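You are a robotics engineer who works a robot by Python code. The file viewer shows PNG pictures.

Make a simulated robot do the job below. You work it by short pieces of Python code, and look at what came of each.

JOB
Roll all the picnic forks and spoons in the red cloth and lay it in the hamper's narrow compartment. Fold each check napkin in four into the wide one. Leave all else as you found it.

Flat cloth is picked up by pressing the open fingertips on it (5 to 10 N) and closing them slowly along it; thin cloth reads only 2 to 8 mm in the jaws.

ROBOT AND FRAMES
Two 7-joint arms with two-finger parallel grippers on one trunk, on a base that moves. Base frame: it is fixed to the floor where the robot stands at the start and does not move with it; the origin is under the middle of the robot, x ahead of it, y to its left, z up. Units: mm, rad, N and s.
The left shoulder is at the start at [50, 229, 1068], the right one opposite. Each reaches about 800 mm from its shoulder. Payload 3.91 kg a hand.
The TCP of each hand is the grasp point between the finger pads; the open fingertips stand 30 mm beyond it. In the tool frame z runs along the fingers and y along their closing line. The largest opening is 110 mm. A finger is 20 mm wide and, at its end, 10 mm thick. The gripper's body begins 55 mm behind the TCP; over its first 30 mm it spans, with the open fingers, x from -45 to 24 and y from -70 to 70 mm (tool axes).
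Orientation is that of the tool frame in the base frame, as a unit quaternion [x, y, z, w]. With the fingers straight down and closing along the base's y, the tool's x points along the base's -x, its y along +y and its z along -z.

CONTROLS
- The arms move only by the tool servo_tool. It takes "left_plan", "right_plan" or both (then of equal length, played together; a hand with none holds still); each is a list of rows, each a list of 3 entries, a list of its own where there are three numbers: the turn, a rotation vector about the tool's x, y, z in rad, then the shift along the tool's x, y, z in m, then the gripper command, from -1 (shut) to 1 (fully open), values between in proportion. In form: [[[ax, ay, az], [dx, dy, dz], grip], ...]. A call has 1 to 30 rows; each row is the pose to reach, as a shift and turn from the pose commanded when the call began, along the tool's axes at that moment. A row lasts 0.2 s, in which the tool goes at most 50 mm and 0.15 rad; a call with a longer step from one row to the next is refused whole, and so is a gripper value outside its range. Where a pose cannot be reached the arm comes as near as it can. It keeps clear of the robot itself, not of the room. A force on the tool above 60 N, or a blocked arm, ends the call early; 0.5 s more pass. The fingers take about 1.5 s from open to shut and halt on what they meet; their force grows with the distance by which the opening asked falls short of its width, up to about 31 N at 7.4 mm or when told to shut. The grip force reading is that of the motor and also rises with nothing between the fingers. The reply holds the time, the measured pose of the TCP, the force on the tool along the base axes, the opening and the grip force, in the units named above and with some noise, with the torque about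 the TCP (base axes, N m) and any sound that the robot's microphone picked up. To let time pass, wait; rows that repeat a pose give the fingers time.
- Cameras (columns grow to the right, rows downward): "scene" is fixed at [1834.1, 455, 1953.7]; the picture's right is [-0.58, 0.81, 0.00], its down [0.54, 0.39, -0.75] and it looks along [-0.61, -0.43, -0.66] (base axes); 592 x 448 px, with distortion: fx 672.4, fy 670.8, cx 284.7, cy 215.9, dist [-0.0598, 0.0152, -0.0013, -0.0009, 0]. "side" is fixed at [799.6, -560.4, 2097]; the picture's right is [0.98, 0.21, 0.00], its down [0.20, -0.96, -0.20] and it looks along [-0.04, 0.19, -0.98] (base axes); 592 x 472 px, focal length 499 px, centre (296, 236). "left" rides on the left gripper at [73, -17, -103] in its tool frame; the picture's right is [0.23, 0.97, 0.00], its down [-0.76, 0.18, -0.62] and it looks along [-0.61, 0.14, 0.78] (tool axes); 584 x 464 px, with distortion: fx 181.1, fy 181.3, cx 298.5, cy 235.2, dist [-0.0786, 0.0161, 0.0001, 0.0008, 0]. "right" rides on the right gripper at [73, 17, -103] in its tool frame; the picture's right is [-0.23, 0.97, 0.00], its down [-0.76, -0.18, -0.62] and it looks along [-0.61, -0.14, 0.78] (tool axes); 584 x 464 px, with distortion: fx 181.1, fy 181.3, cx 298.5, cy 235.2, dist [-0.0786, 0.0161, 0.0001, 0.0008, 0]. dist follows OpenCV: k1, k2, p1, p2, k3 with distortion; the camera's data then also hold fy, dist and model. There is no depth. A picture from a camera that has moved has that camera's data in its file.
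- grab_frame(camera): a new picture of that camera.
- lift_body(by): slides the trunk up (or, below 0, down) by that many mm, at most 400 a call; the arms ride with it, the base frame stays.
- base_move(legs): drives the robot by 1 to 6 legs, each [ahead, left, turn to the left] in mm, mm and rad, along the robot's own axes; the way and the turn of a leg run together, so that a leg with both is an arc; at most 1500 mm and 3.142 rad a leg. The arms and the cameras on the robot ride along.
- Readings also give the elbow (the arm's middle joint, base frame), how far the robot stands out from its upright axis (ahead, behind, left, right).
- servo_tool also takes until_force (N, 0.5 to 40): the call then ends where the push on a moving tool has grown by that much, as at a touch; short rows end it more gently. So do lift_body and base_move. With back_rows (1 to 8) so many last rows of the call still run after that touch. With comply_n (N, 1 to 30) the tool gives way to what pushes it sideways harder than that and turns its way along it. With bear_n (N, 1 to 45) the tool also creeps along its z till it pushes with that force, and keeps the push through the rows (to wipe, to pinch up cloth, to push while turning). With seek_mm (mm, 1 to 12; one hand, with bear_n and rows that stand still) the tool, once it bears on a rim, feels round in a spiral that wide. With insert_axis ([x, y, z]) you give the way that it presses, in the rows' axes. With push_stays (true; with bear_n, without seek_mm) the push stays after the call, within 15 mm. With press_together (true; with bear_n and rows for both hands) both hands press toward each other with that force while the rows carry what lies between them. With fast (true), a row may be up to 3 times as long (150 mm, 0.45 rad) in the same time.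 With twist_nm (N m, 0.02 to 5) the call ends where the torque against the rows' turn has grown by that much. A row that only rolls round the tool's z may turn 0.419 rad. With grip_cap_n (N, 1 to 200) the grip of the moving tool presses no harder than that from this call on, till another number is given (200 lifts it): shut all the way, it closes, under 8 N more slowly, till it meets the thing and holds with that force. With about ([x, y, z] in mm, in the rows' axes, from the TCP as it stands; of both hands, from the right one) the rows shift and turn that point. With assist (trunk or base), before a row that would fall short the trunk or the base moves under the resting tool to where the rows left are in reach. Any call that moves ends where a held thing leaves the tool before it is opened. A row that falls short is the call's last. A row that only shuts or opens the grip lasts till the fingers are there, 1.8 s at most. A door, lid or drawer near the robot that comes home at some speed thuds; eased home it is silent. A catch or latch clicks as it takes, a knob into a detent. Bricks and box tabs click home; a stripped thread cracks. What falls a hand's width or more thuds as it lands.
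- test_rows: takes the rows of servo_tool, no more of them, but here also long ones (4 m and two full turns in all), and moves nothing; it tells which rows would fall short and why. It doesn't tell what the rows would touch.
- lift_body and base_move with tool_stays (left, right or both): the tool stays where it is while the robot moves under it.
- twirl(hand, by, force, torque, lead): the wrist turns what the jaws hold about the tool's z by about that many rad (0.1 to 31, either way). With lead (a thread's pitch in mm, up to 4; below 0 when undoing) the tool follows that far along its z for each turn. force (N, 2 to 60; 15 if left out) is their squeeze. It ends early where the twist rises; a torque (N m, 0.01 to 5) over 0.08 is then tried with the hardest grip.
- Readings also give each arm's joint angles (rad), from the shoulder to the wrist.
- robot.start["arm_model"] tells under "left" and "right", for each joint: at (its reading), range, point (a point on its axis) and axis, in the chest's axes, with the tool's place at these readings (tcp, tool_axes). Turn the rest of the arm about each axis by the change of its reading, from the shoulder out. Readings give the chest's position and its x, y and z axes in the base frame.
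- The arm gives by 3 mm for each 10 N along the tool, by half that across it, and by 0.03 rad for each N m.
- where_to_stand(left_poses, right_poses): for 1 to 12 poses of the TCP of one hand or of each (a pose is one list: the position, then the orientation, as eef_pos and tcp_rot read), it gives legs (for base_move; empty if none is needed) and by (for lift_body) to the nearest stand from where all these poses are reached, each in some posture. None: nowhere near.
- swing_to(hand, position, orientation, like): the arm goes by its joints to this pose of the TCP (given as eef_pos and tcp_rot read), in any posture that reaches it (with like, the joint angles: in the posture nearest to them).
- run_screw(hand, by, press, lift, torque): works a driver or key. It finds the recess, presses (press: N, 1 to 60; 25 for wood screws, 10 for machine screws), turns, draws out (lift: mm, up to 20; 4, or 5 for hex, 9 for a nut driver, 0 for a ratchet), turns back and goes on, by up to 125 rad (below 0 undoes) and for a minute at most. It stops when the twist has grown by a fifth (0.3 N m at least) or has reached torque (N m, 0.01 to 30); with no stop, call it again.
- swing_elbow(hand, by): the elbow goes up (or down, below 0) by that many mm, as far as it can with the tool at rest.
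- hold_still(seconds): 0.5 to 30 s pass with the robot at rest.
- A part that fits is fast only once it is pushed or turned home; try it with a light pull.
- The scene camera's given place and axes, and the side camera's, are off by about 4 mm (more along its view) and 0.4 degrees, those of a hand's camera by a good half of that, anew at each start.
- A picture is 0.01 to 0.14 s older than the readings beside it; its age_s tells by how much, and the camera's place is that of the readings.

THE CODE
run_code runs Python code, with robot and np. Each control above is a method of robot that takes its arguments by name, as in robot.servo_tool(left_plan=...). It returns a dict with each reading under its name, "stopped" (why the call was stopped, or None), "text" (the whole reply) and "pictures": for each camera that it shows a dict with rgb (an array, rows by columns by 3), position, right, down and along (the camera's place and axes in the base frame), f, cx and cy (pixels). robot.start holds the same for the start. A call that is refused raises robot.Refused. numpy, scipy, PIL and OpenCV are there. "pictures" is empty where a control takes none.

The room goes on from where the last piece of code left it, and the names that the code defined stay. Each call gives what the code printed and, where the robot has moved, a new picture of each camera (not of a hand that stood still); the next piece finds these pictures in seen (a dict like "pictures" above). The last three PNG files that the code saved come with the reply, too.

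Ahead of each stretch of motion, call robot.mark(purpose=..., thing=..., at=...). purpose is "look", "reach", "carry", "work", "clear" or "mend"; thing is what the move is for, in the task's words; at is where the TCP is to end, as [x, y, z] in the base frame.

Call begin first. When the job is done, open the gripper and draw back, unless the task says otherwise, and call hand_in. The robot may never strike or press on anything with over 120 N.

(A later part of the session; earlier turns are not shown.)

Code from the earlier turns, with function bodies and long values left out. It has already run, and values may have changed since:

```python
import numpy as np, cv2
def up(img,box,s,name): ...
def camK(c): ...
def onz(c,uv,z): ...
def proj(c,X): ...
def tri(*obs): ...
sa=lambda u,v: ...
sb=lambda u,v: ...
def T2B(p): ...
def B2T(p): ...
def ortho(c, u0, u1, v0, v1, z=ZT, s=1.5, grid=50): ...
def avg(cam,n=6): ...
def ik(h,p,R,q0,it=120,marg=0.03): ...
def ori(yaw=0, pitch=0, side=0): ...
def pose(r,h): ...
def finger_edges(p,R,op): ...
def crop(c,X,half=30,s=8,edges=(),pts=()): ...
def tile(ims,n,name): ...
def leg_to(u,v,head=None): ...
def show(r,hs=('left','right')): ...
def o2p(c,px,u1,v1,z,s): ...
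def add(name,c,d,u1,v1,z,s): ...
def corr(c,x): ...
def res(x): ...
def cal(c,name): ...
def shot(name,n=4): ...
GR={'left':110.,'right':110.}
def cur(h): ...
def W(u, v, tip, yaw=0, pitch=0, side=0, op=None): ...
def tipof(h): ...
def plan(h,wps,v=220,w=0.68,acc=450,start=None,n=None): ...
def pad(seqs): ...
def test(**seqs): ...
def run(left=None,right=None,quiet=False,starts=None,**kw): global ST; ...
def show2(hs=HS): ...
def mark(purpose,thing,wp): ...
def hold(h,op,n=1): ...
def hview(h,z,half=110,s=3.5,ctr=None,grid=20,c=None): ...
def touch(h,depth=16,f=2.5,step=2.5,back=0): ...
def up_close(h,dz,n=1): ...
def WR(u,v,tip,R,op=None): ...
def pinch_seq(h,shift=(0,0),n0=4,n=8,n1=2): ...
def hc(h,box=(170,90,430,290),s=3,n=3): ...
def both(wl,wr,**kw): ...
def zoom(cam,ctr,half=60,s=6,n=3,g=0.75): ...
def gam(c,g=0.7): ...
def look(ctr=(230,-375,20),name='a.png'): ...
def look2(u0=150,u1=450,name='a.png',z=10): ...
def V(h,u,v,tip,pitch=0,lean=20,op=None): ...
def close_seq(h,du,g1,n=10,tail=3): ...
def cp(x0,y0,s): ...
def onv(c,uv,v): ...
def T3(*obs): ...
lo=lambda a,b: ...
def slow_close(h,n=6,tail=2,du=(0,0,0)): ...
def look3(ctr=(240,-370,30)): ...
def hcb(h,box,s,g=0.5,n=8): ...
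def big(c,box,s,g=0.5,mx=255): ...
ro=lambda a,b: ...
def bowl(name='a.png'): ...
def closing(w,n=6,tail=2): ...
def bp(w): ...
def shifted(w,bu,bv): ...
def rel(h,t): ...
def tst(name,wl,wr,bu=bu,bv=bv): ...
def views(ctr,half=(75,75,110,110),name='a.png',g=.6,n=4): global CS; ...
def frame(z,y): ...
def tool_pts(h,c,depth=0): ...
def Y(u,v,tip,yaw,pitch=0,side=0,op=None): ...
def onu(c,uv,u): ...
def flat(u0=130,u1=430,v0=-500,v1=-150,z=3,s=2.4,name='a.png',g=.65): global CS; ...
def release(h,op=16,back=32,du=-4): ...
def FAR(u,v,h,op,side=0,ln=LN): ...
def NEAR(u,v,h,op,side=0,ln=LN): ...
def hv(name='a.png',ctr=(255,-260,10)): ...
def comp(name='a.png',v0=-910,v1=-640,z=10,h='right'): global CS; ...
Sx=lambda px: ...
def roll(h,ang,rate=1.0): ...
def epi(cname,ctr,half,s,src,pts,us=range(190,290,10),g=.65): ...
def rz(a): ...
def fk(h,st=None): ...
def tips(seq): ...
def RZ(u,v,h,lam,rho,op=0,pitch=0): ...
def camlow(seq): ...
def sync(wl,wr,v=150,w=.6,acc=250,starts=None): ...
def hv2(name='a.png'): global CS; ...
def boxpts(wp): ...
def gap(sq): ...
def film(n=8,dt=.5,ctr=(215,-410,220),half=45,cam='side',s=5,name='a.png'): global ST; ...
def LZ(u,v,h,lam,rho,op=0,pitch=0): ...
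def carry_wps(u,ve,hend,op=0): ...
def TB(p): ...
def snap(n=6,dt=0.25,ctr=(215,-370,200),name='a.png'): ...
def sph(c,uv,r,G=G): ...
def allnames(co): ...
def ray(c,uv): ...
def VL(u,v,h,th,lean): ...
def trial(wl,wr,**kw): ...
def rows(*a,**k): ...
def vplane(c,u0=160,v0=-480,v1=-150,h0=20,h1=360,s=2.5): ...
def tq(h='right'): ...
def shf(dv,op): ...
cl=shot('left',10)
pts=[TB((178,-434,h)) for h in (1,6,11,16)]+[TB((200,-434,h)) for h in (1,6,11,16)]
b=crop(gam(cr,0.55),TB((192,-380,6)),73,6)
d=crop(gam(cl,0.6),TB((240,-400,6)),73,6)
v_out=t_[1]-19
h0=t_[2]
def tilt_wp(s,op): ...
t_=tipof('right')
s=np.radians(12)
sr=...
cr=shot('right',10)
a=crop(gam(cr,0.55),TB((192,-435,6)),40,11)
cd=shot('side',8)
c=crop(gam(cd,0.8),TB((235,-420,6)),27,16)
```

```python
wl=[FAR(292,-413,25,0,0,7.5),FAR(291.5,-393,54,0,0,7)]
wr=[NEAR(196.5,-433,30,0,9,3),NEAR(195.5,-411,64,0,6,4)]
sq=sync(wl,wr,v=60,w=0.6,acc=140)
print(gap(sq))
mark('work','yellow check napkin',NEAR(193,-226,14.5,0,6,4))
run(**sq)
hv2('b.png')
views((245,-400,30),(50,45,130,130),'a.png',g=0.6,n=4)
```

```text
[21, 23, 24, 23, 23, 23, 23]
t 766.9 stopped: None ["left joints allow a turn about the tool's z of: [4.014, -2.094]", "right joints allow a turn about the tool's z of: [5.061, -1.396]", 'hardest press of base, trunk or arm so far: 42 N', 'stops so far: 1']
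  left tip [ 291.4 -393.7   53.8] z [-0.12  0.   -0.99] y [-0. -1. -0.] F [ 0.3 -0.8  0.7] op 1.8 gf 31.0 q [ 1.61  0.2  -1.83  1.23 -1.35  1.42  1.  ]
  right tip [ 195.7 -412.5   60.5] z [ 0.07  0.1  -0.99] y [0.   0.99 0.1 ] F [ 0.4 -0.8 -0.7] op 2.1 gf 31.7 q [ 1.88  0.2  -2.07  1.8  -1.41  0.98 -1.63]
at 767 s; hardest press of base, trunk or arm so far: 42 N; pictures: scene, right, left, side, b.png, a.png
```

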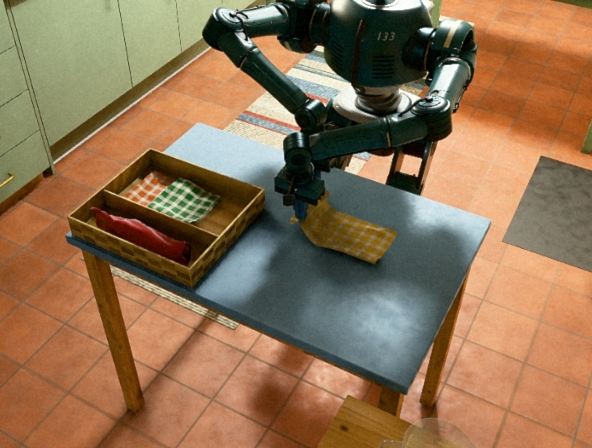

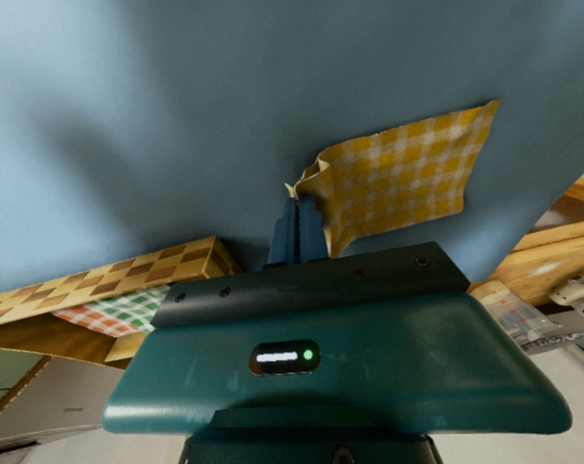

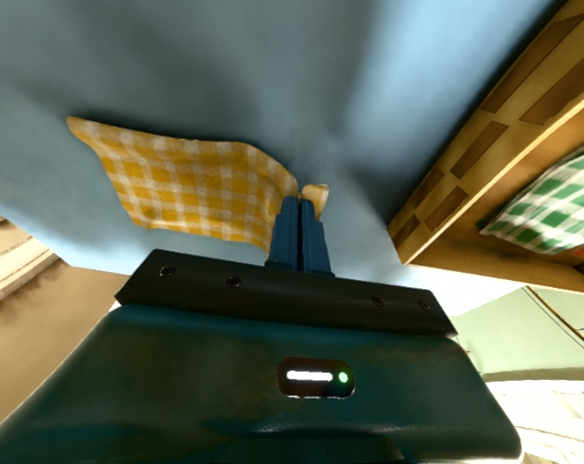

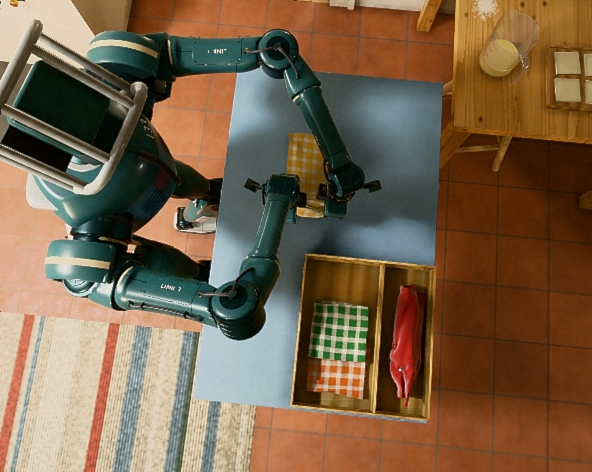

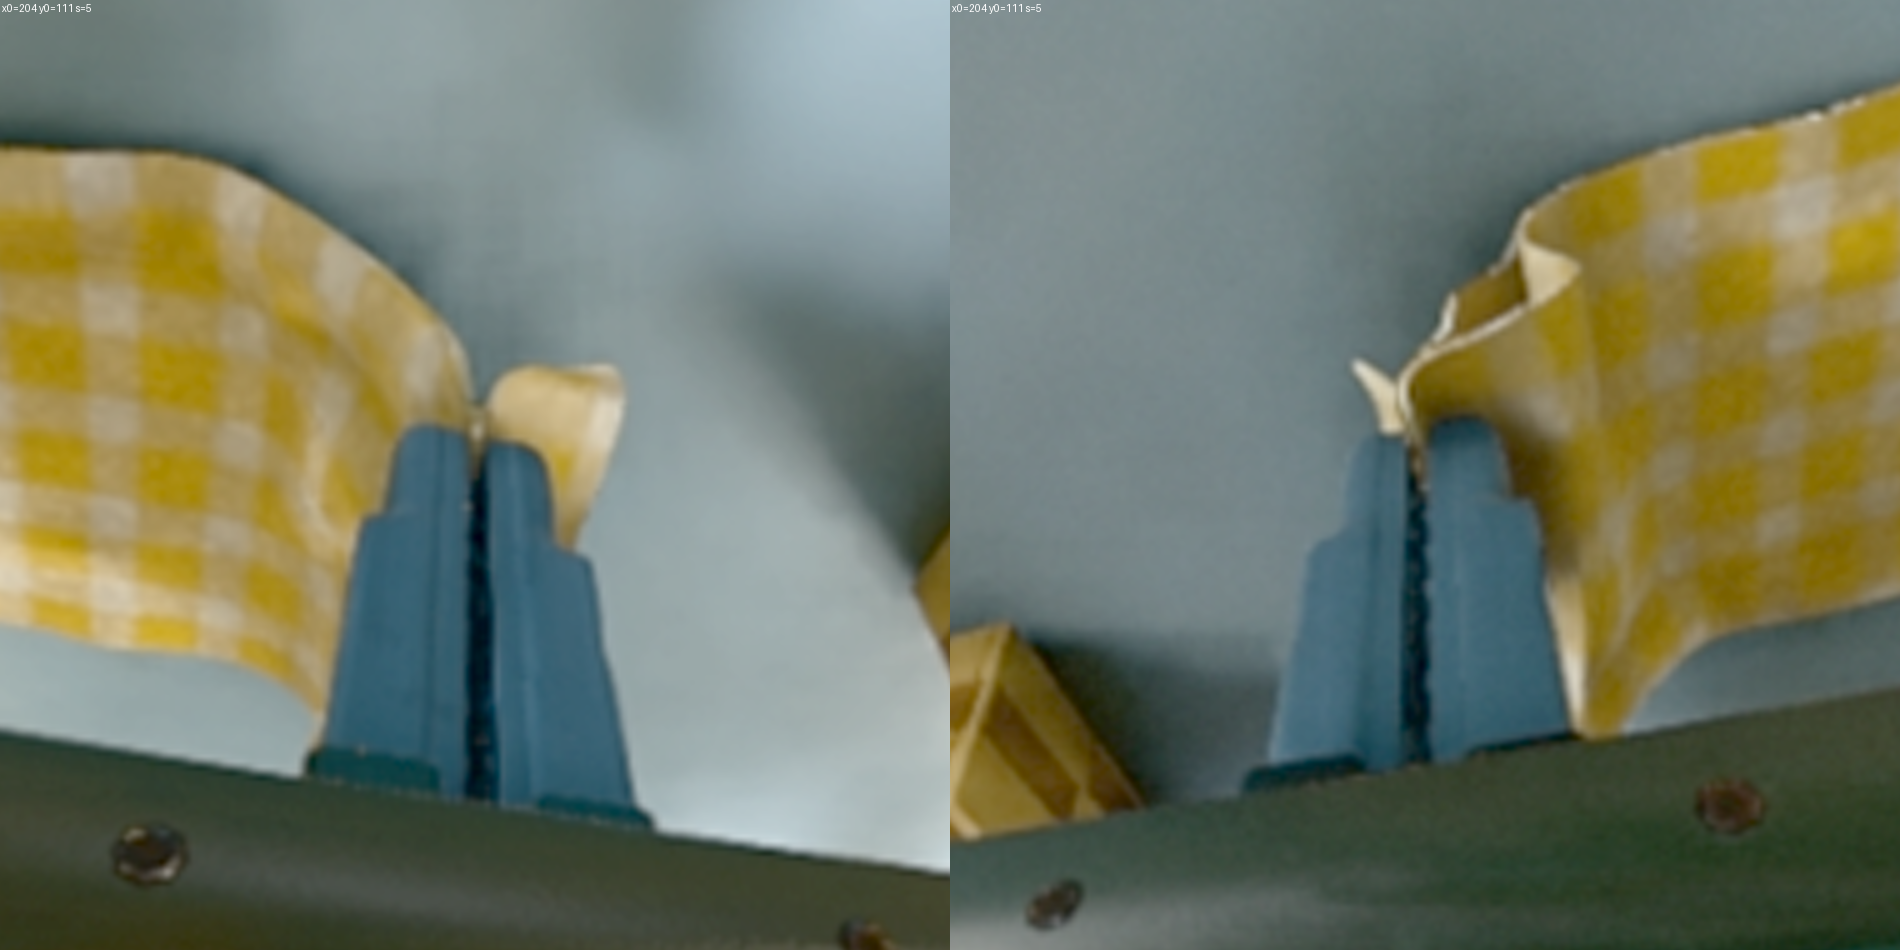

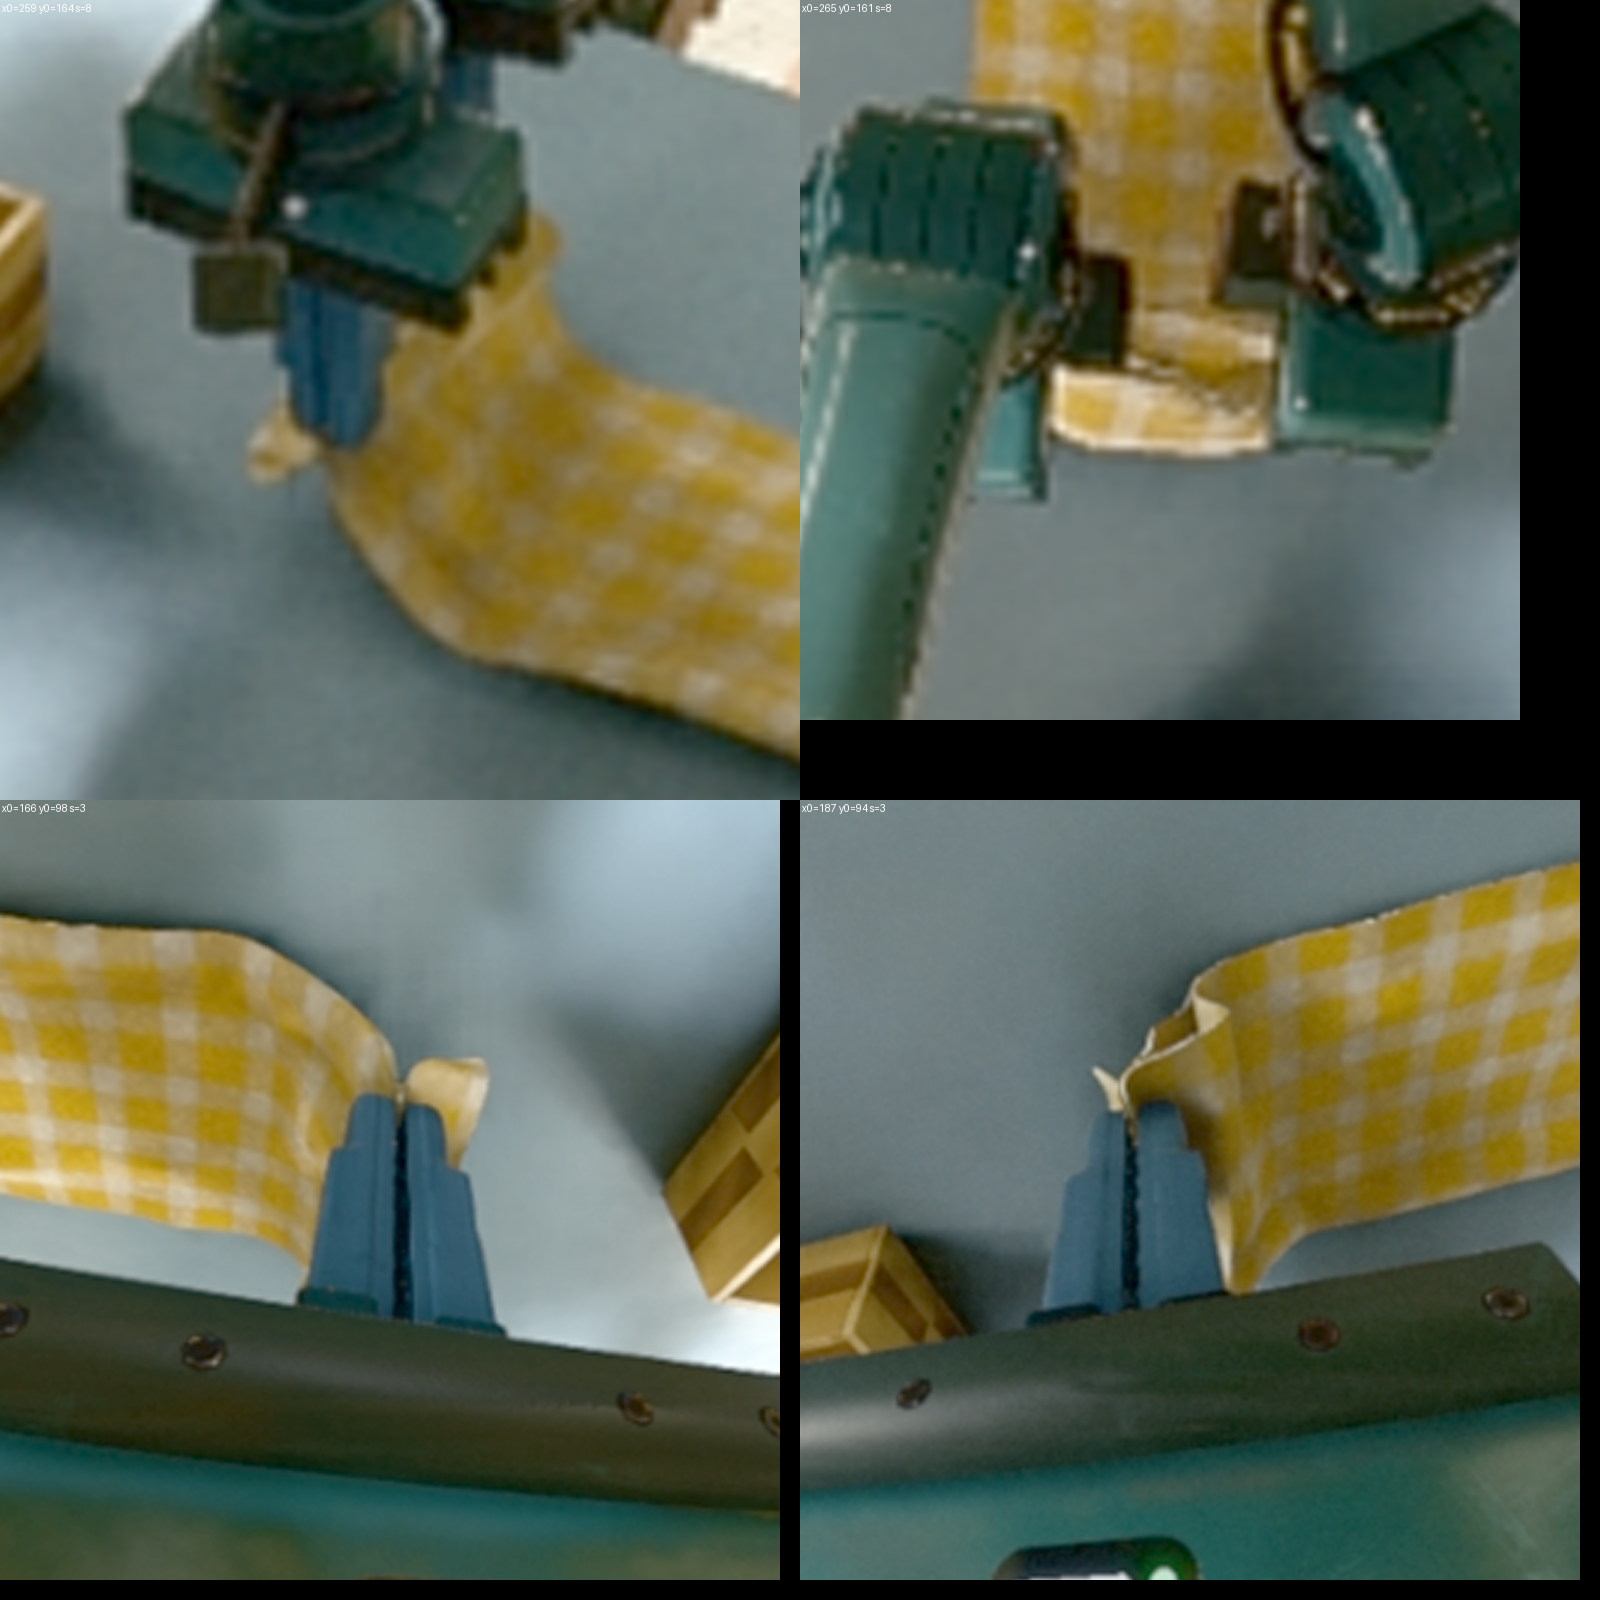

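```python
flat(140,350,-450,-150,z=3,s=2.8,name='a.png')
```

```text
at 767 s; hardest press of base, trunk or arm so far: 42 N; pictures: a.png
```

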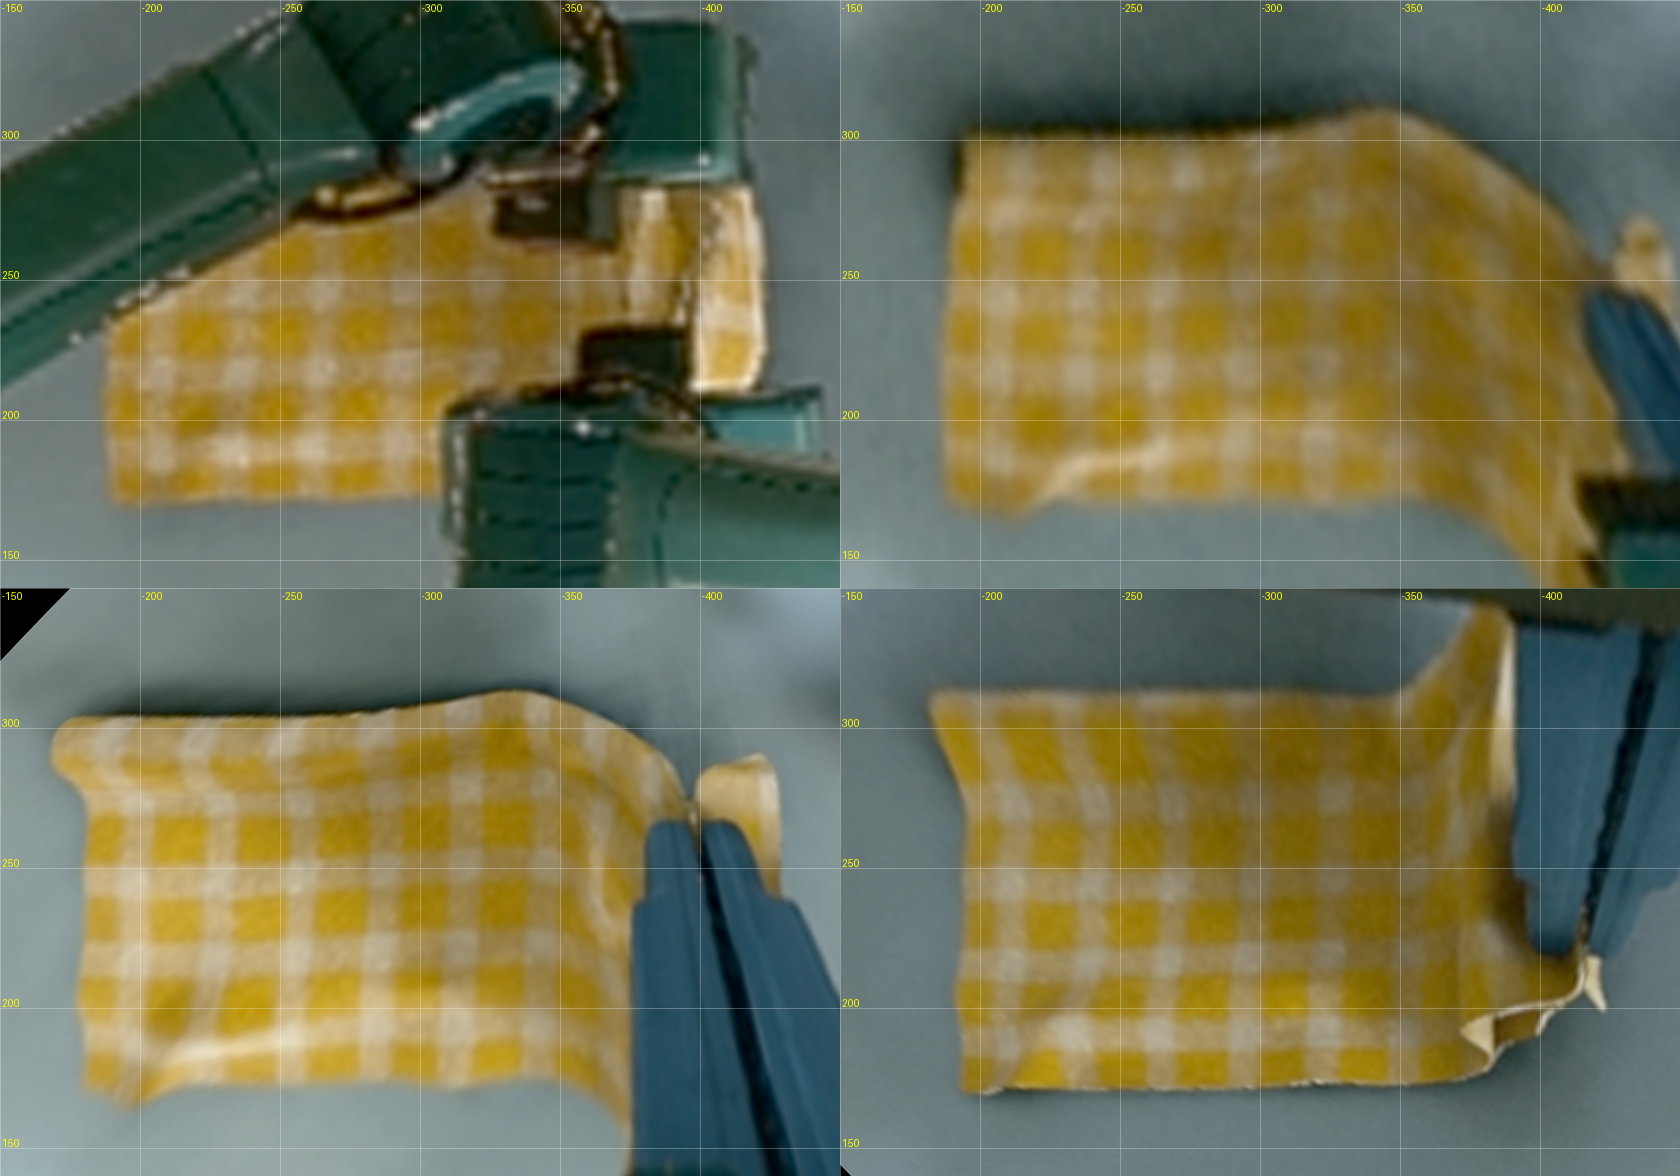

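```python
wl=[FAR(290.5,-343,77,0,0,7),FAR(289.5,-284,60,0,0,7),FAR(288.5,-246,22,0,0,7),FAR(288,-239,11.5,0,0,7)]
wr=[NEAR(194.5,-351,91,0,5,4),NEAR(193,-285,71,0,5,4),NEAR(192,-241,27,0,6,4),NEAR(191.5,-233,15,0,6,4)]
sq=sync(wl,wr,v=85,w=0.6,acc=150)
print(gap(sq)); test(**sq)
mark('work','yellow check napkin',wr[-1])
run(**sq)
hv2('b.png')
flat(140,350,-380,-150,z=6,s=3.2,name='a.png')
```

```text
[22, 22, 23, 24, 25, 26, 26, 26, 25, 25, 24, 24, 24, 24, 23]
15 rows: every row is in reach
t 770.3 stopped: None ["left joints allow a turn about the tool's z of: [3.665, -2.269]", "right joints allow a turn about the tool's z of: [4.712, -1.222]", 'hardest press of base, trunk or arm so far: 42 N', 'stops so far: 1']
  left tip [ 288.6 -238.3   11.1] z [-0.12 -0.   -0.99] y [-0. -1.  0.] F [-0.3 -0.6  0.9] op 1.8 gf 30.9 q [ 1.58  0.59 -1.9   1.42 -1.42  1.33  0.79]
  right tip [ 191.1 -232.6   14.3] z [ 0.07  0.1  -0.99] y [0.   0.99 0.1 ] F [ 0.5 -1.2  0.9] op 2.1 gf 31.5 q [ 1.64 -0.36 -1.99  1.15 -1.39  1.09 -1.66]
at 770 s; hardest press of base, trunk or arm so far: 42 N; pictures: scene, right, left, side, b.png, a.png
```

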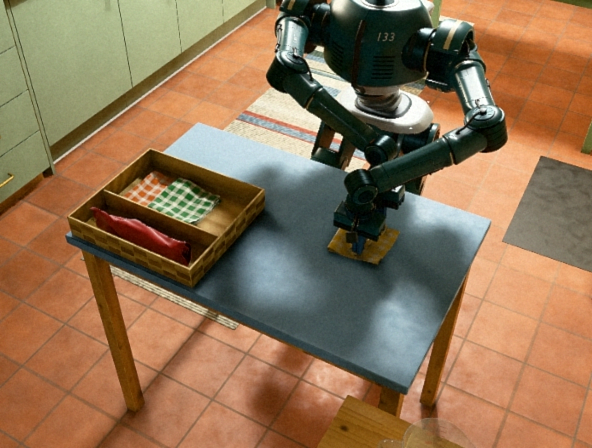

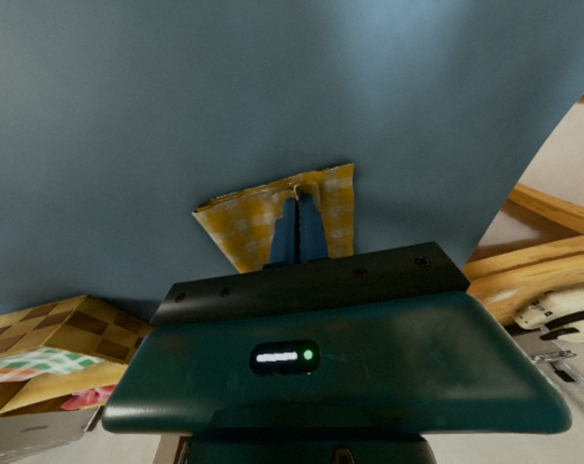

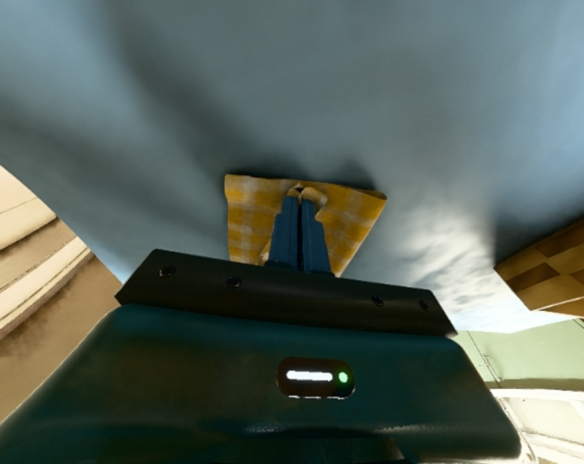

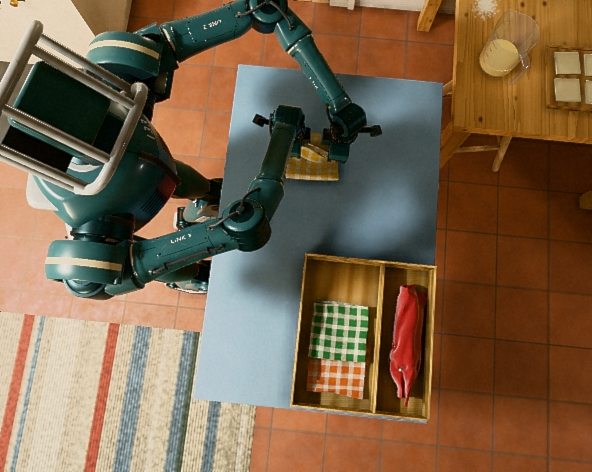

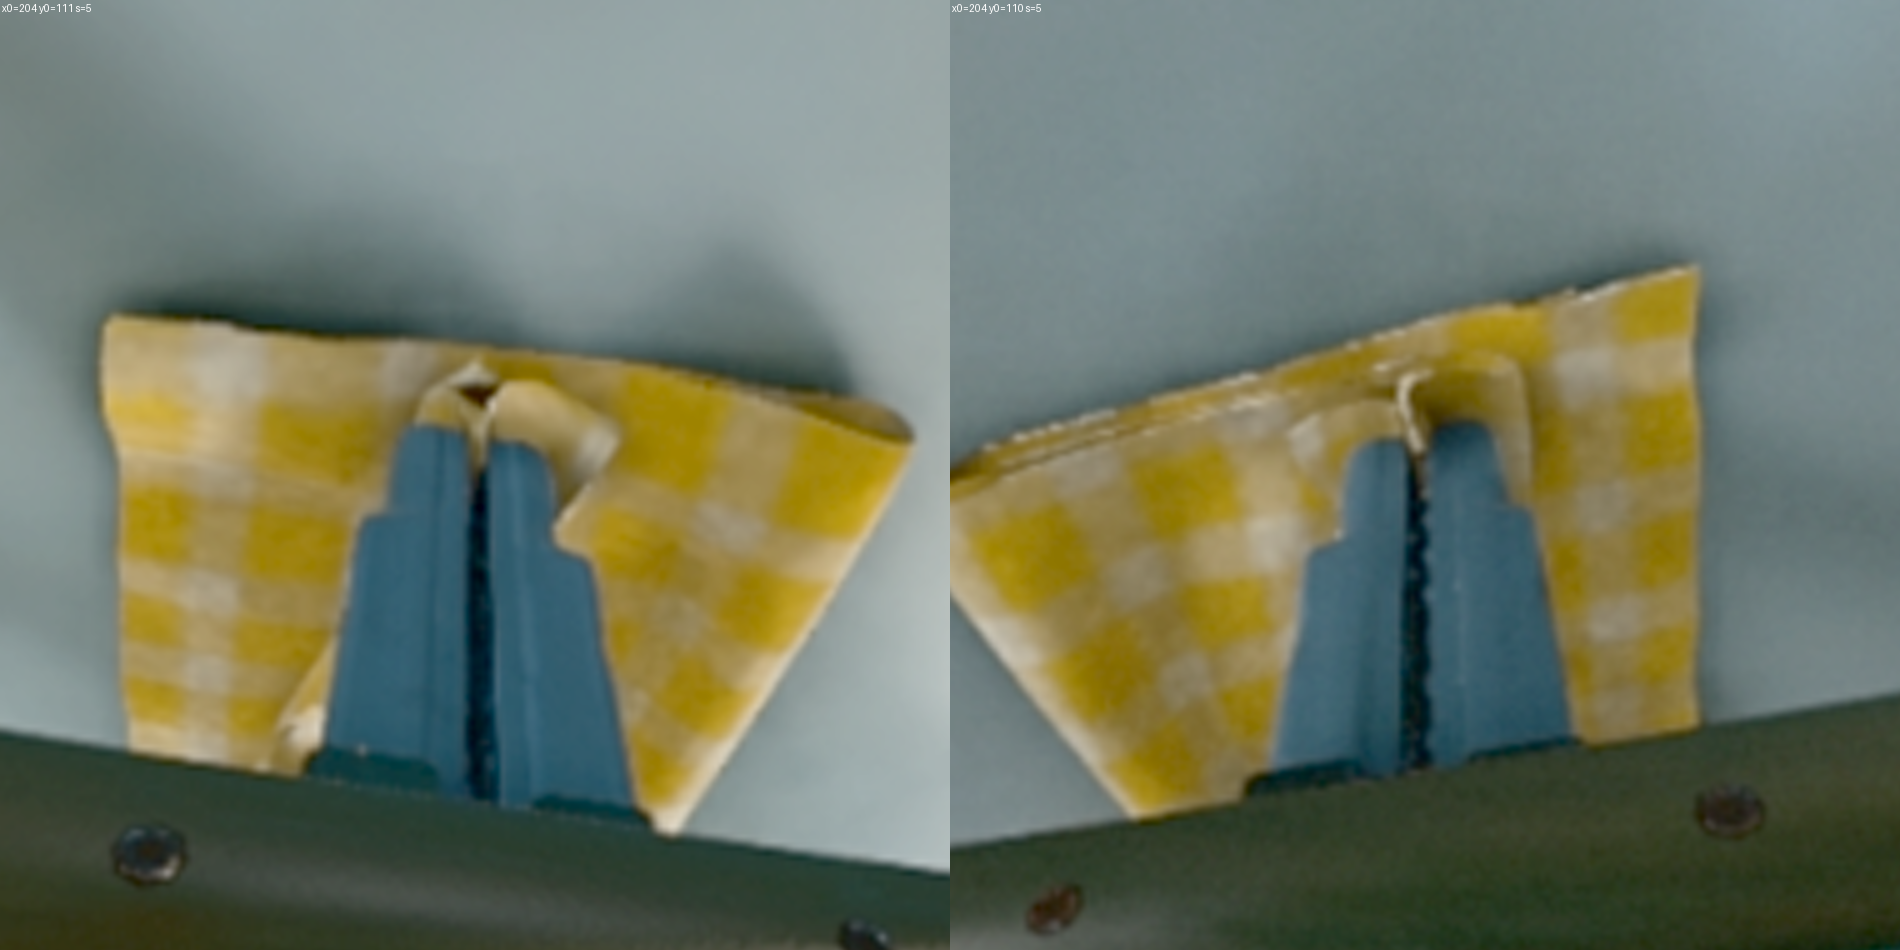

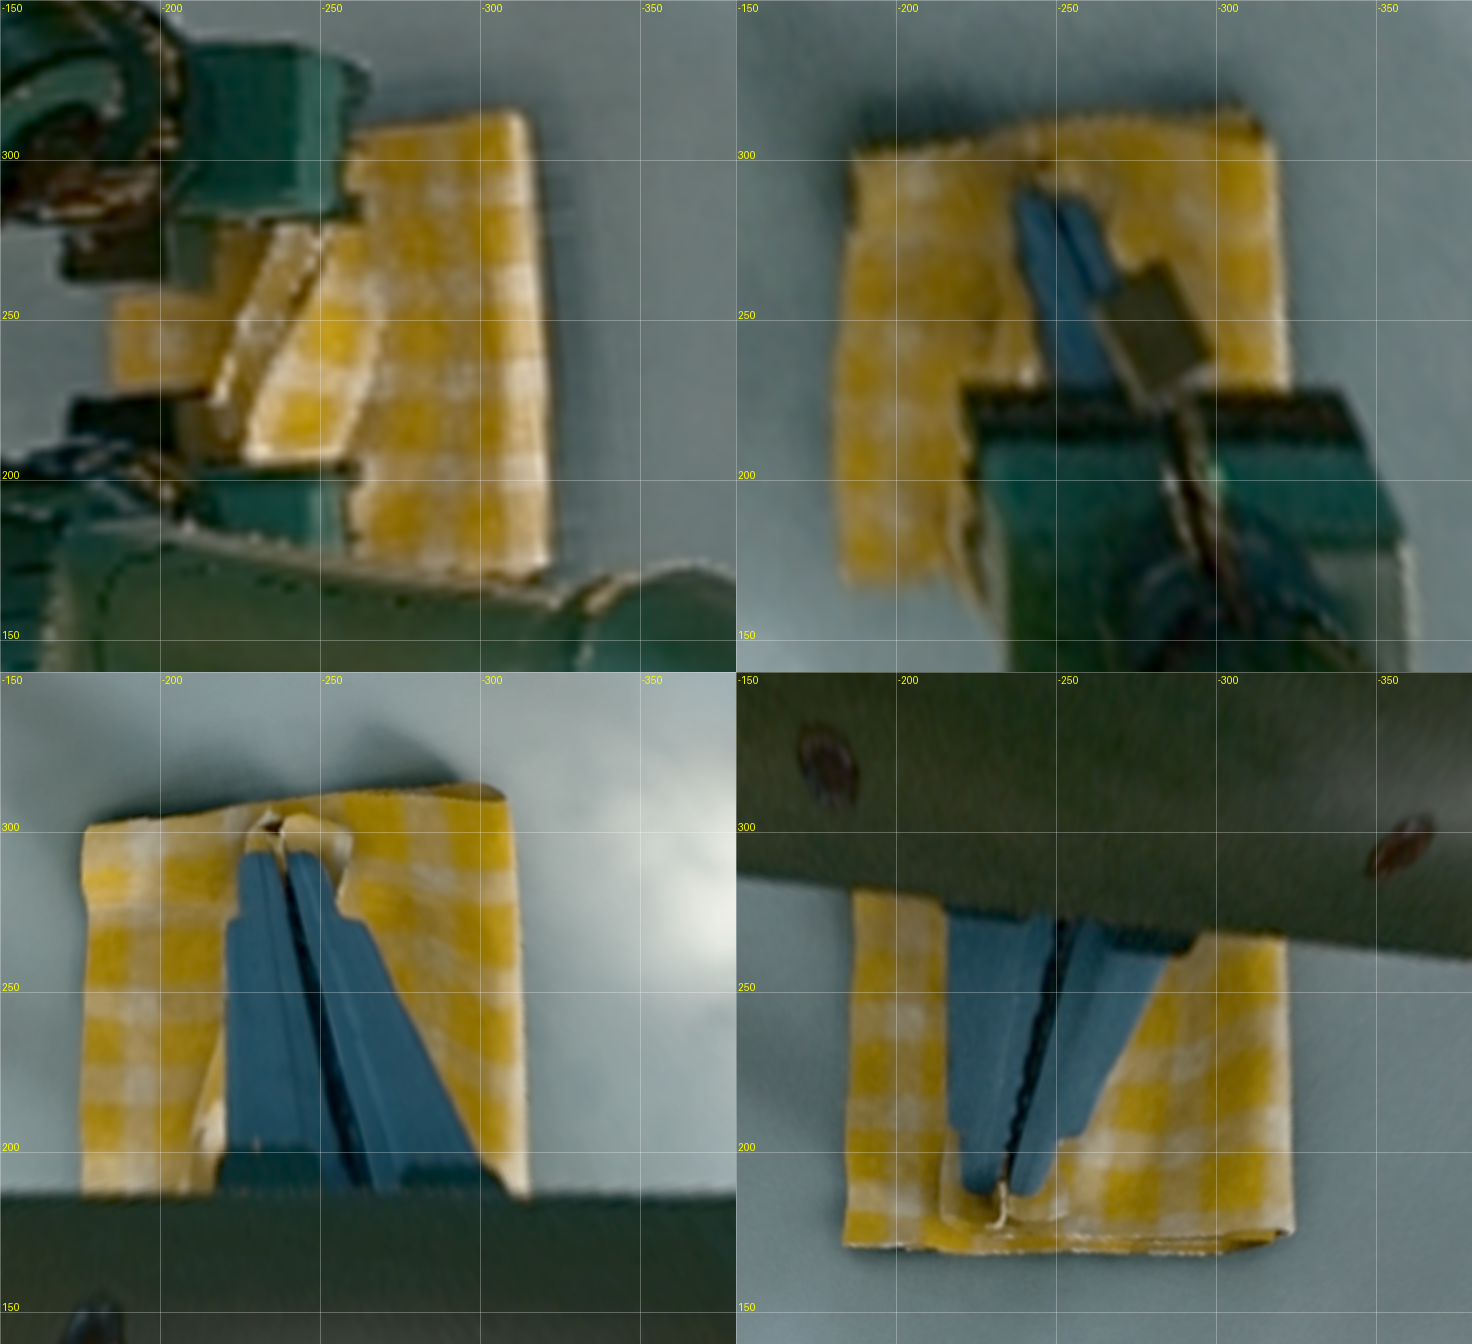

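```python
import inspect
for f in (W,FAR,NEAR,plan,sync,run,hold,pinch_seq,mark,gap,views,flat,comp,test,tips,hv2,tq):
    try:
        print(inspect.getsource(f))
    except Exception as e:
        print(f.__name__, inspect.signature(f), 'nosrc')
print(tips())
```

```text
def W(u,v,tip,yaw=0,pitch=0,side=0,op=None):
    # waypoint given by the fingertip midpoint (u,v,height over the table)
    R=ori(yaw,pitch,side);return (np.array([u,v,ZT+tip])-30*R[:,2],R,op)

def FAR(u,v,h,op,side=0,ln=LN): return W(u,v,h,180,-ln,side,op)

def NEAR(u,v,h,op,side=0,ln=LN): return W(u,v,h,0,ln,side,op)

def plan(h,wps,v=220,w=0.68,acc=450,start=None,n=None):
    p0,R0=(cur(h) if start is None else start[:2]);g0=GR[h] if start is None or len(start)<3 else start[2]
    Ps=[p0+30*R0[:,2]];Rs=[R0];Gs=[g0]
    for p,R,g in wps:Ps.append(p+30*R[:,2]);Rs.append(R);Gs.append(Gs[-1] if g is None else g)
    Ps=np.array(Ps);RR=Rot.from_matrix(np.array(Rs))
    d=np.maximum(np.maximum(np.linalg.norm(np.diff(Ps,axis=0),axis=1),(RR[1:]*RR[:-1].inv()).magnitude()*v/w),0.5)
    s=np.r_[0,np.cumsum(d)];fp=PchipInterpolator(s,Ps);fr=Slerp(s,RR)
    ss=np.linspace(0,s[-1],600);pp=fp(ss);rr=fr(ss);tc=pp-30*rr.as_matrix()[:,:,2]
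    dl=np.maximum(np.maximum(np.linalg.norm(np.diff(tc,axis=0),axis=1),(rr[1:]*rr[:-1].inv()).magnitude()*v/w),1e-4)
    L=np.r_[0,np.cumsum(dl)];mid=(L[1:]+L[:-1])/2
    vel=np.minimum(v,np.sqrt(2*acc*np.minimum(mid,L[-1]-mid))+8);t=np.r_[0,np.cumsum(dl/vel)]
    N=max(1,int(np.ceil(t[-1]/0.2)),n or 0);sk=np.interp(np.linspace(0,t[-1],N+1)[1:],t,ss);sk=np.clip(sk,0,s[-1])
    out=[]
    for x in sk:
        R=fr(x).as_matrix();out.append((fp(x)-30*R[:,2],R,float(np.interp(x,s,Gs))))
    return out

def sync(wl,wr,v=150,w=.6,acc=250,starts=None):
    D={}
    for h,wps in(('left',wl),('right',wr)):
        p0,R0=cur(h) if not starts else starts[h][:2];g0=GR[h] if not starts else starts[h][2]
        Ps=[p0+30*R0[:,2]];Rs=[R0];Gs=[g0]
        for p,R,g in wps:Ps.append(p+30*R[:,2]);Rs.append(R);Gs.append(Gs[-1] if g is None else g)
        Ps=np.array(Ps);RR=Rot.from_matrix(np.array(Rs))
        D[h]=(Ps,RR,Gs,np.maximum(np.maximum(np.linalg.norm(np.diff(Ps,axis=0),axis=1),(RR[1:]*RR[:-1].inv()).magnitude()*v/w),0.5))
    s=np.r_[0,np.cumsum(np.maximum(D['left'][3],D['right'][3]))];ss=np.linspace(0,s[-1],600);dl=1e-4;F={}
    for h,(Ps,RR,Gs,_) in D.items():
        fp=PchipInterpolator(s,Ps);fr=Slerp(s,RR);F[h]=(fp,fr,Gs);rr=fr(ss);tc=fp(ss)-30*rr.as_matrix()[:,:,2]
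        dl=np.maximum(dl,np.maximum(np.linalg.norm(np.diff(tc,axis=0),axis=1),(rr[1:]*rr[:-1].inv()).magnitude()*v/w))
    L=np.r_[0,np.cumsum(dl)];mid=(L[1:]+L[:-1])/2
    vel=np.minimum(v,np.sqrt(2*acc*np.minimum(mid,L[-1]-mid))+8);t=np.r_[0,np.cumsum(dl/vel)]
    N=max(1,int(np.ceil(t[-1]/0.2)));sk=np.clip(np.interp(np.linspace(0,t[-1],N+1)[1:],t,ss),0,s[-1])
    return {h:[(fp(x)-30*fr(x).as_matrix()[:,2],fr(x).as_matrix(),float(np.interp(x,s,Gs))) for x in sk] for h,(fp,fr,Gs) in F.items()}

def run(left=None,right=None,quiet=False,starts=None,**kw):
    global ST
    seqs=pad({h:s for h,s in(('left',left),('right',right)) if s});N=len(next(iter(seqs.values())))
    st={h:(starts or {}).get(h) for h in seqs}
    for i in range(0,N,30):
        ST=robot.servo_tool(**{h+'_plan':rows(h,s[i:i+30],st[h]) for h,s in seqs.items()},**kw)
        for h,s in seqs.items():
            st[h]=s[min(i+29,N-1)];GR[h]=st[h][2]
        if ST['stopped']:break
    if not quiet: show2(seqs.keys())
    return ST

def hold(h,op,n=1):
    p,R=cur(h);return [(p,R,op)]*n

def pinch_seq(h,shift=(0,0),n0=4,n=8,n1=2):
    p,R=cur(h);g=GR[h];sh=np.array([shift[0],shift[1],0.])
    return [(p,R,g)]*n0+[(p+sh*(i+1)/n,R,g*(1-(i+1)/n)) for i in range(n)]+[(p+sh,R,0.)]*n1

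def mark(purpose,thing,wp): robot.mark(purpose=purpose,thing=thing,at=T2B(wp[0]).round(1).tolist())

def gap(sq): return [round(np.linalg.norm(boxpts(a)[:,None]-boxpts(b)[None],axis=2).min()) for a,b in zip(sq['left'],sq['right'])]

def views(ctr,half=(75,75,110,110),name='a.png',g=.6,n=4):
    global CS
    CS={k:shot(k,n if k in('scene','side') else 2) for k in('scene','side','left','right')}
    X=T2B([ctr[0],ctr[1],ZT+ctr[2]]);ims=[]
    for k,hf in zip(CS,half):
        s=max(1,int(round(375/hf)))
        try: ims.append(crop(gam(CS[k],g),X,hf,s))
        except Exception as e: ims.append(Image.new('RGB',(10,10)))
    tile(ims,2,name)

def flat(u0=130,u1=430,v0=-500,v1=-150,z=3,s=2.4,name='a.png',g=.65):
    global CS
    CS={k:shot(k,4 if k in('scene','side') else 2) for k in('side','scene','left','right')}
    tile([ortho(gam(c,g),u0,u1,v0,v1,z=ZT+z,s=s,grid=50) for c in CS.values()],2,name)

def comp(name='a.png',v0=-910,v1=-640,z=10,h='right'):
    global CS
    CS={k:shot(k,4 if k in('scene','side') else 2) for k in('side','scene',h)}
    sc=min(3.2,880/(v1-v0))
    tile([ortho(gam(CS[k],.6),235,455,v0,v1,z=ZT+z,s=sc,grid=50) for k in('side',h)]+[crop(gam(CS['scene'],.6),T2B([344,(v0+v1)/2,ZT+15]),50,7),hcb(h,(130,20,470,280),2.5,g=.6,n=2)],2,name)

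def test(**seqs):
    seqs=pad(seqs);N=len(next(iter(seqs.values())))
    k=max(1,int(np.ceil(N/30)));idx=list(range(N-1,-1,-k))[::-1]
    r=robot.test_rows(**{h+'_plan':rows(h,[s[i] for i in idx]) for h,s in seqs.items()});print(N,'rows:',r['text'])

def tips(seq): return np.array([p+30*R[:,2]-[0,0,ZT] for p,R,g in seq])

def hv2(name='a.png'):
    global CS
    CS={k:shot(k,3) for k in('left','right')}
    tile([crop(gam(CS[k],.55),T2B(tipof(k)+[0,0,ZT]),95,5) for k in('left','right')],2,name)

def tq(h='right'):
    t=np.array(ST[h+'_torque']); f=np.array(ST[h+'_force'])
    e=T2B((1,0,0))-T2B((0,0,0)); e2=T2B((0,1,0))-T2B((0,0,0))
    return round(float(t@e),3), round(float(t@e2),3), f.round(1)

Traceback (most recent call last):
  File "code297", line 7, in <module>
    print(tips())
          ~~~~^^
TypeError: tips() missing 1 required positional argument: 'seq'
at 770 s; hardest press of base, trunk or arm so far: 42 N; pictures: none, as the robot has not moved
```

```python
print(tipof('left'),tipof('right'),GR)
flat(130,380,-380,-130,z=5,s=3.0,name='a.png')
hv2('b.png')
views((240,-250,10),(60,60,130,130),'c.png')
```

```text
[ 288.55 -238.26   11.12] [ 191.07 -232.57   14.32] {'left': 0.0, 'right': 0.0}
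at 770 s; hardest press of base, trunk or arm so far: 42 N; pictures: a.png, b.png, c.png
```

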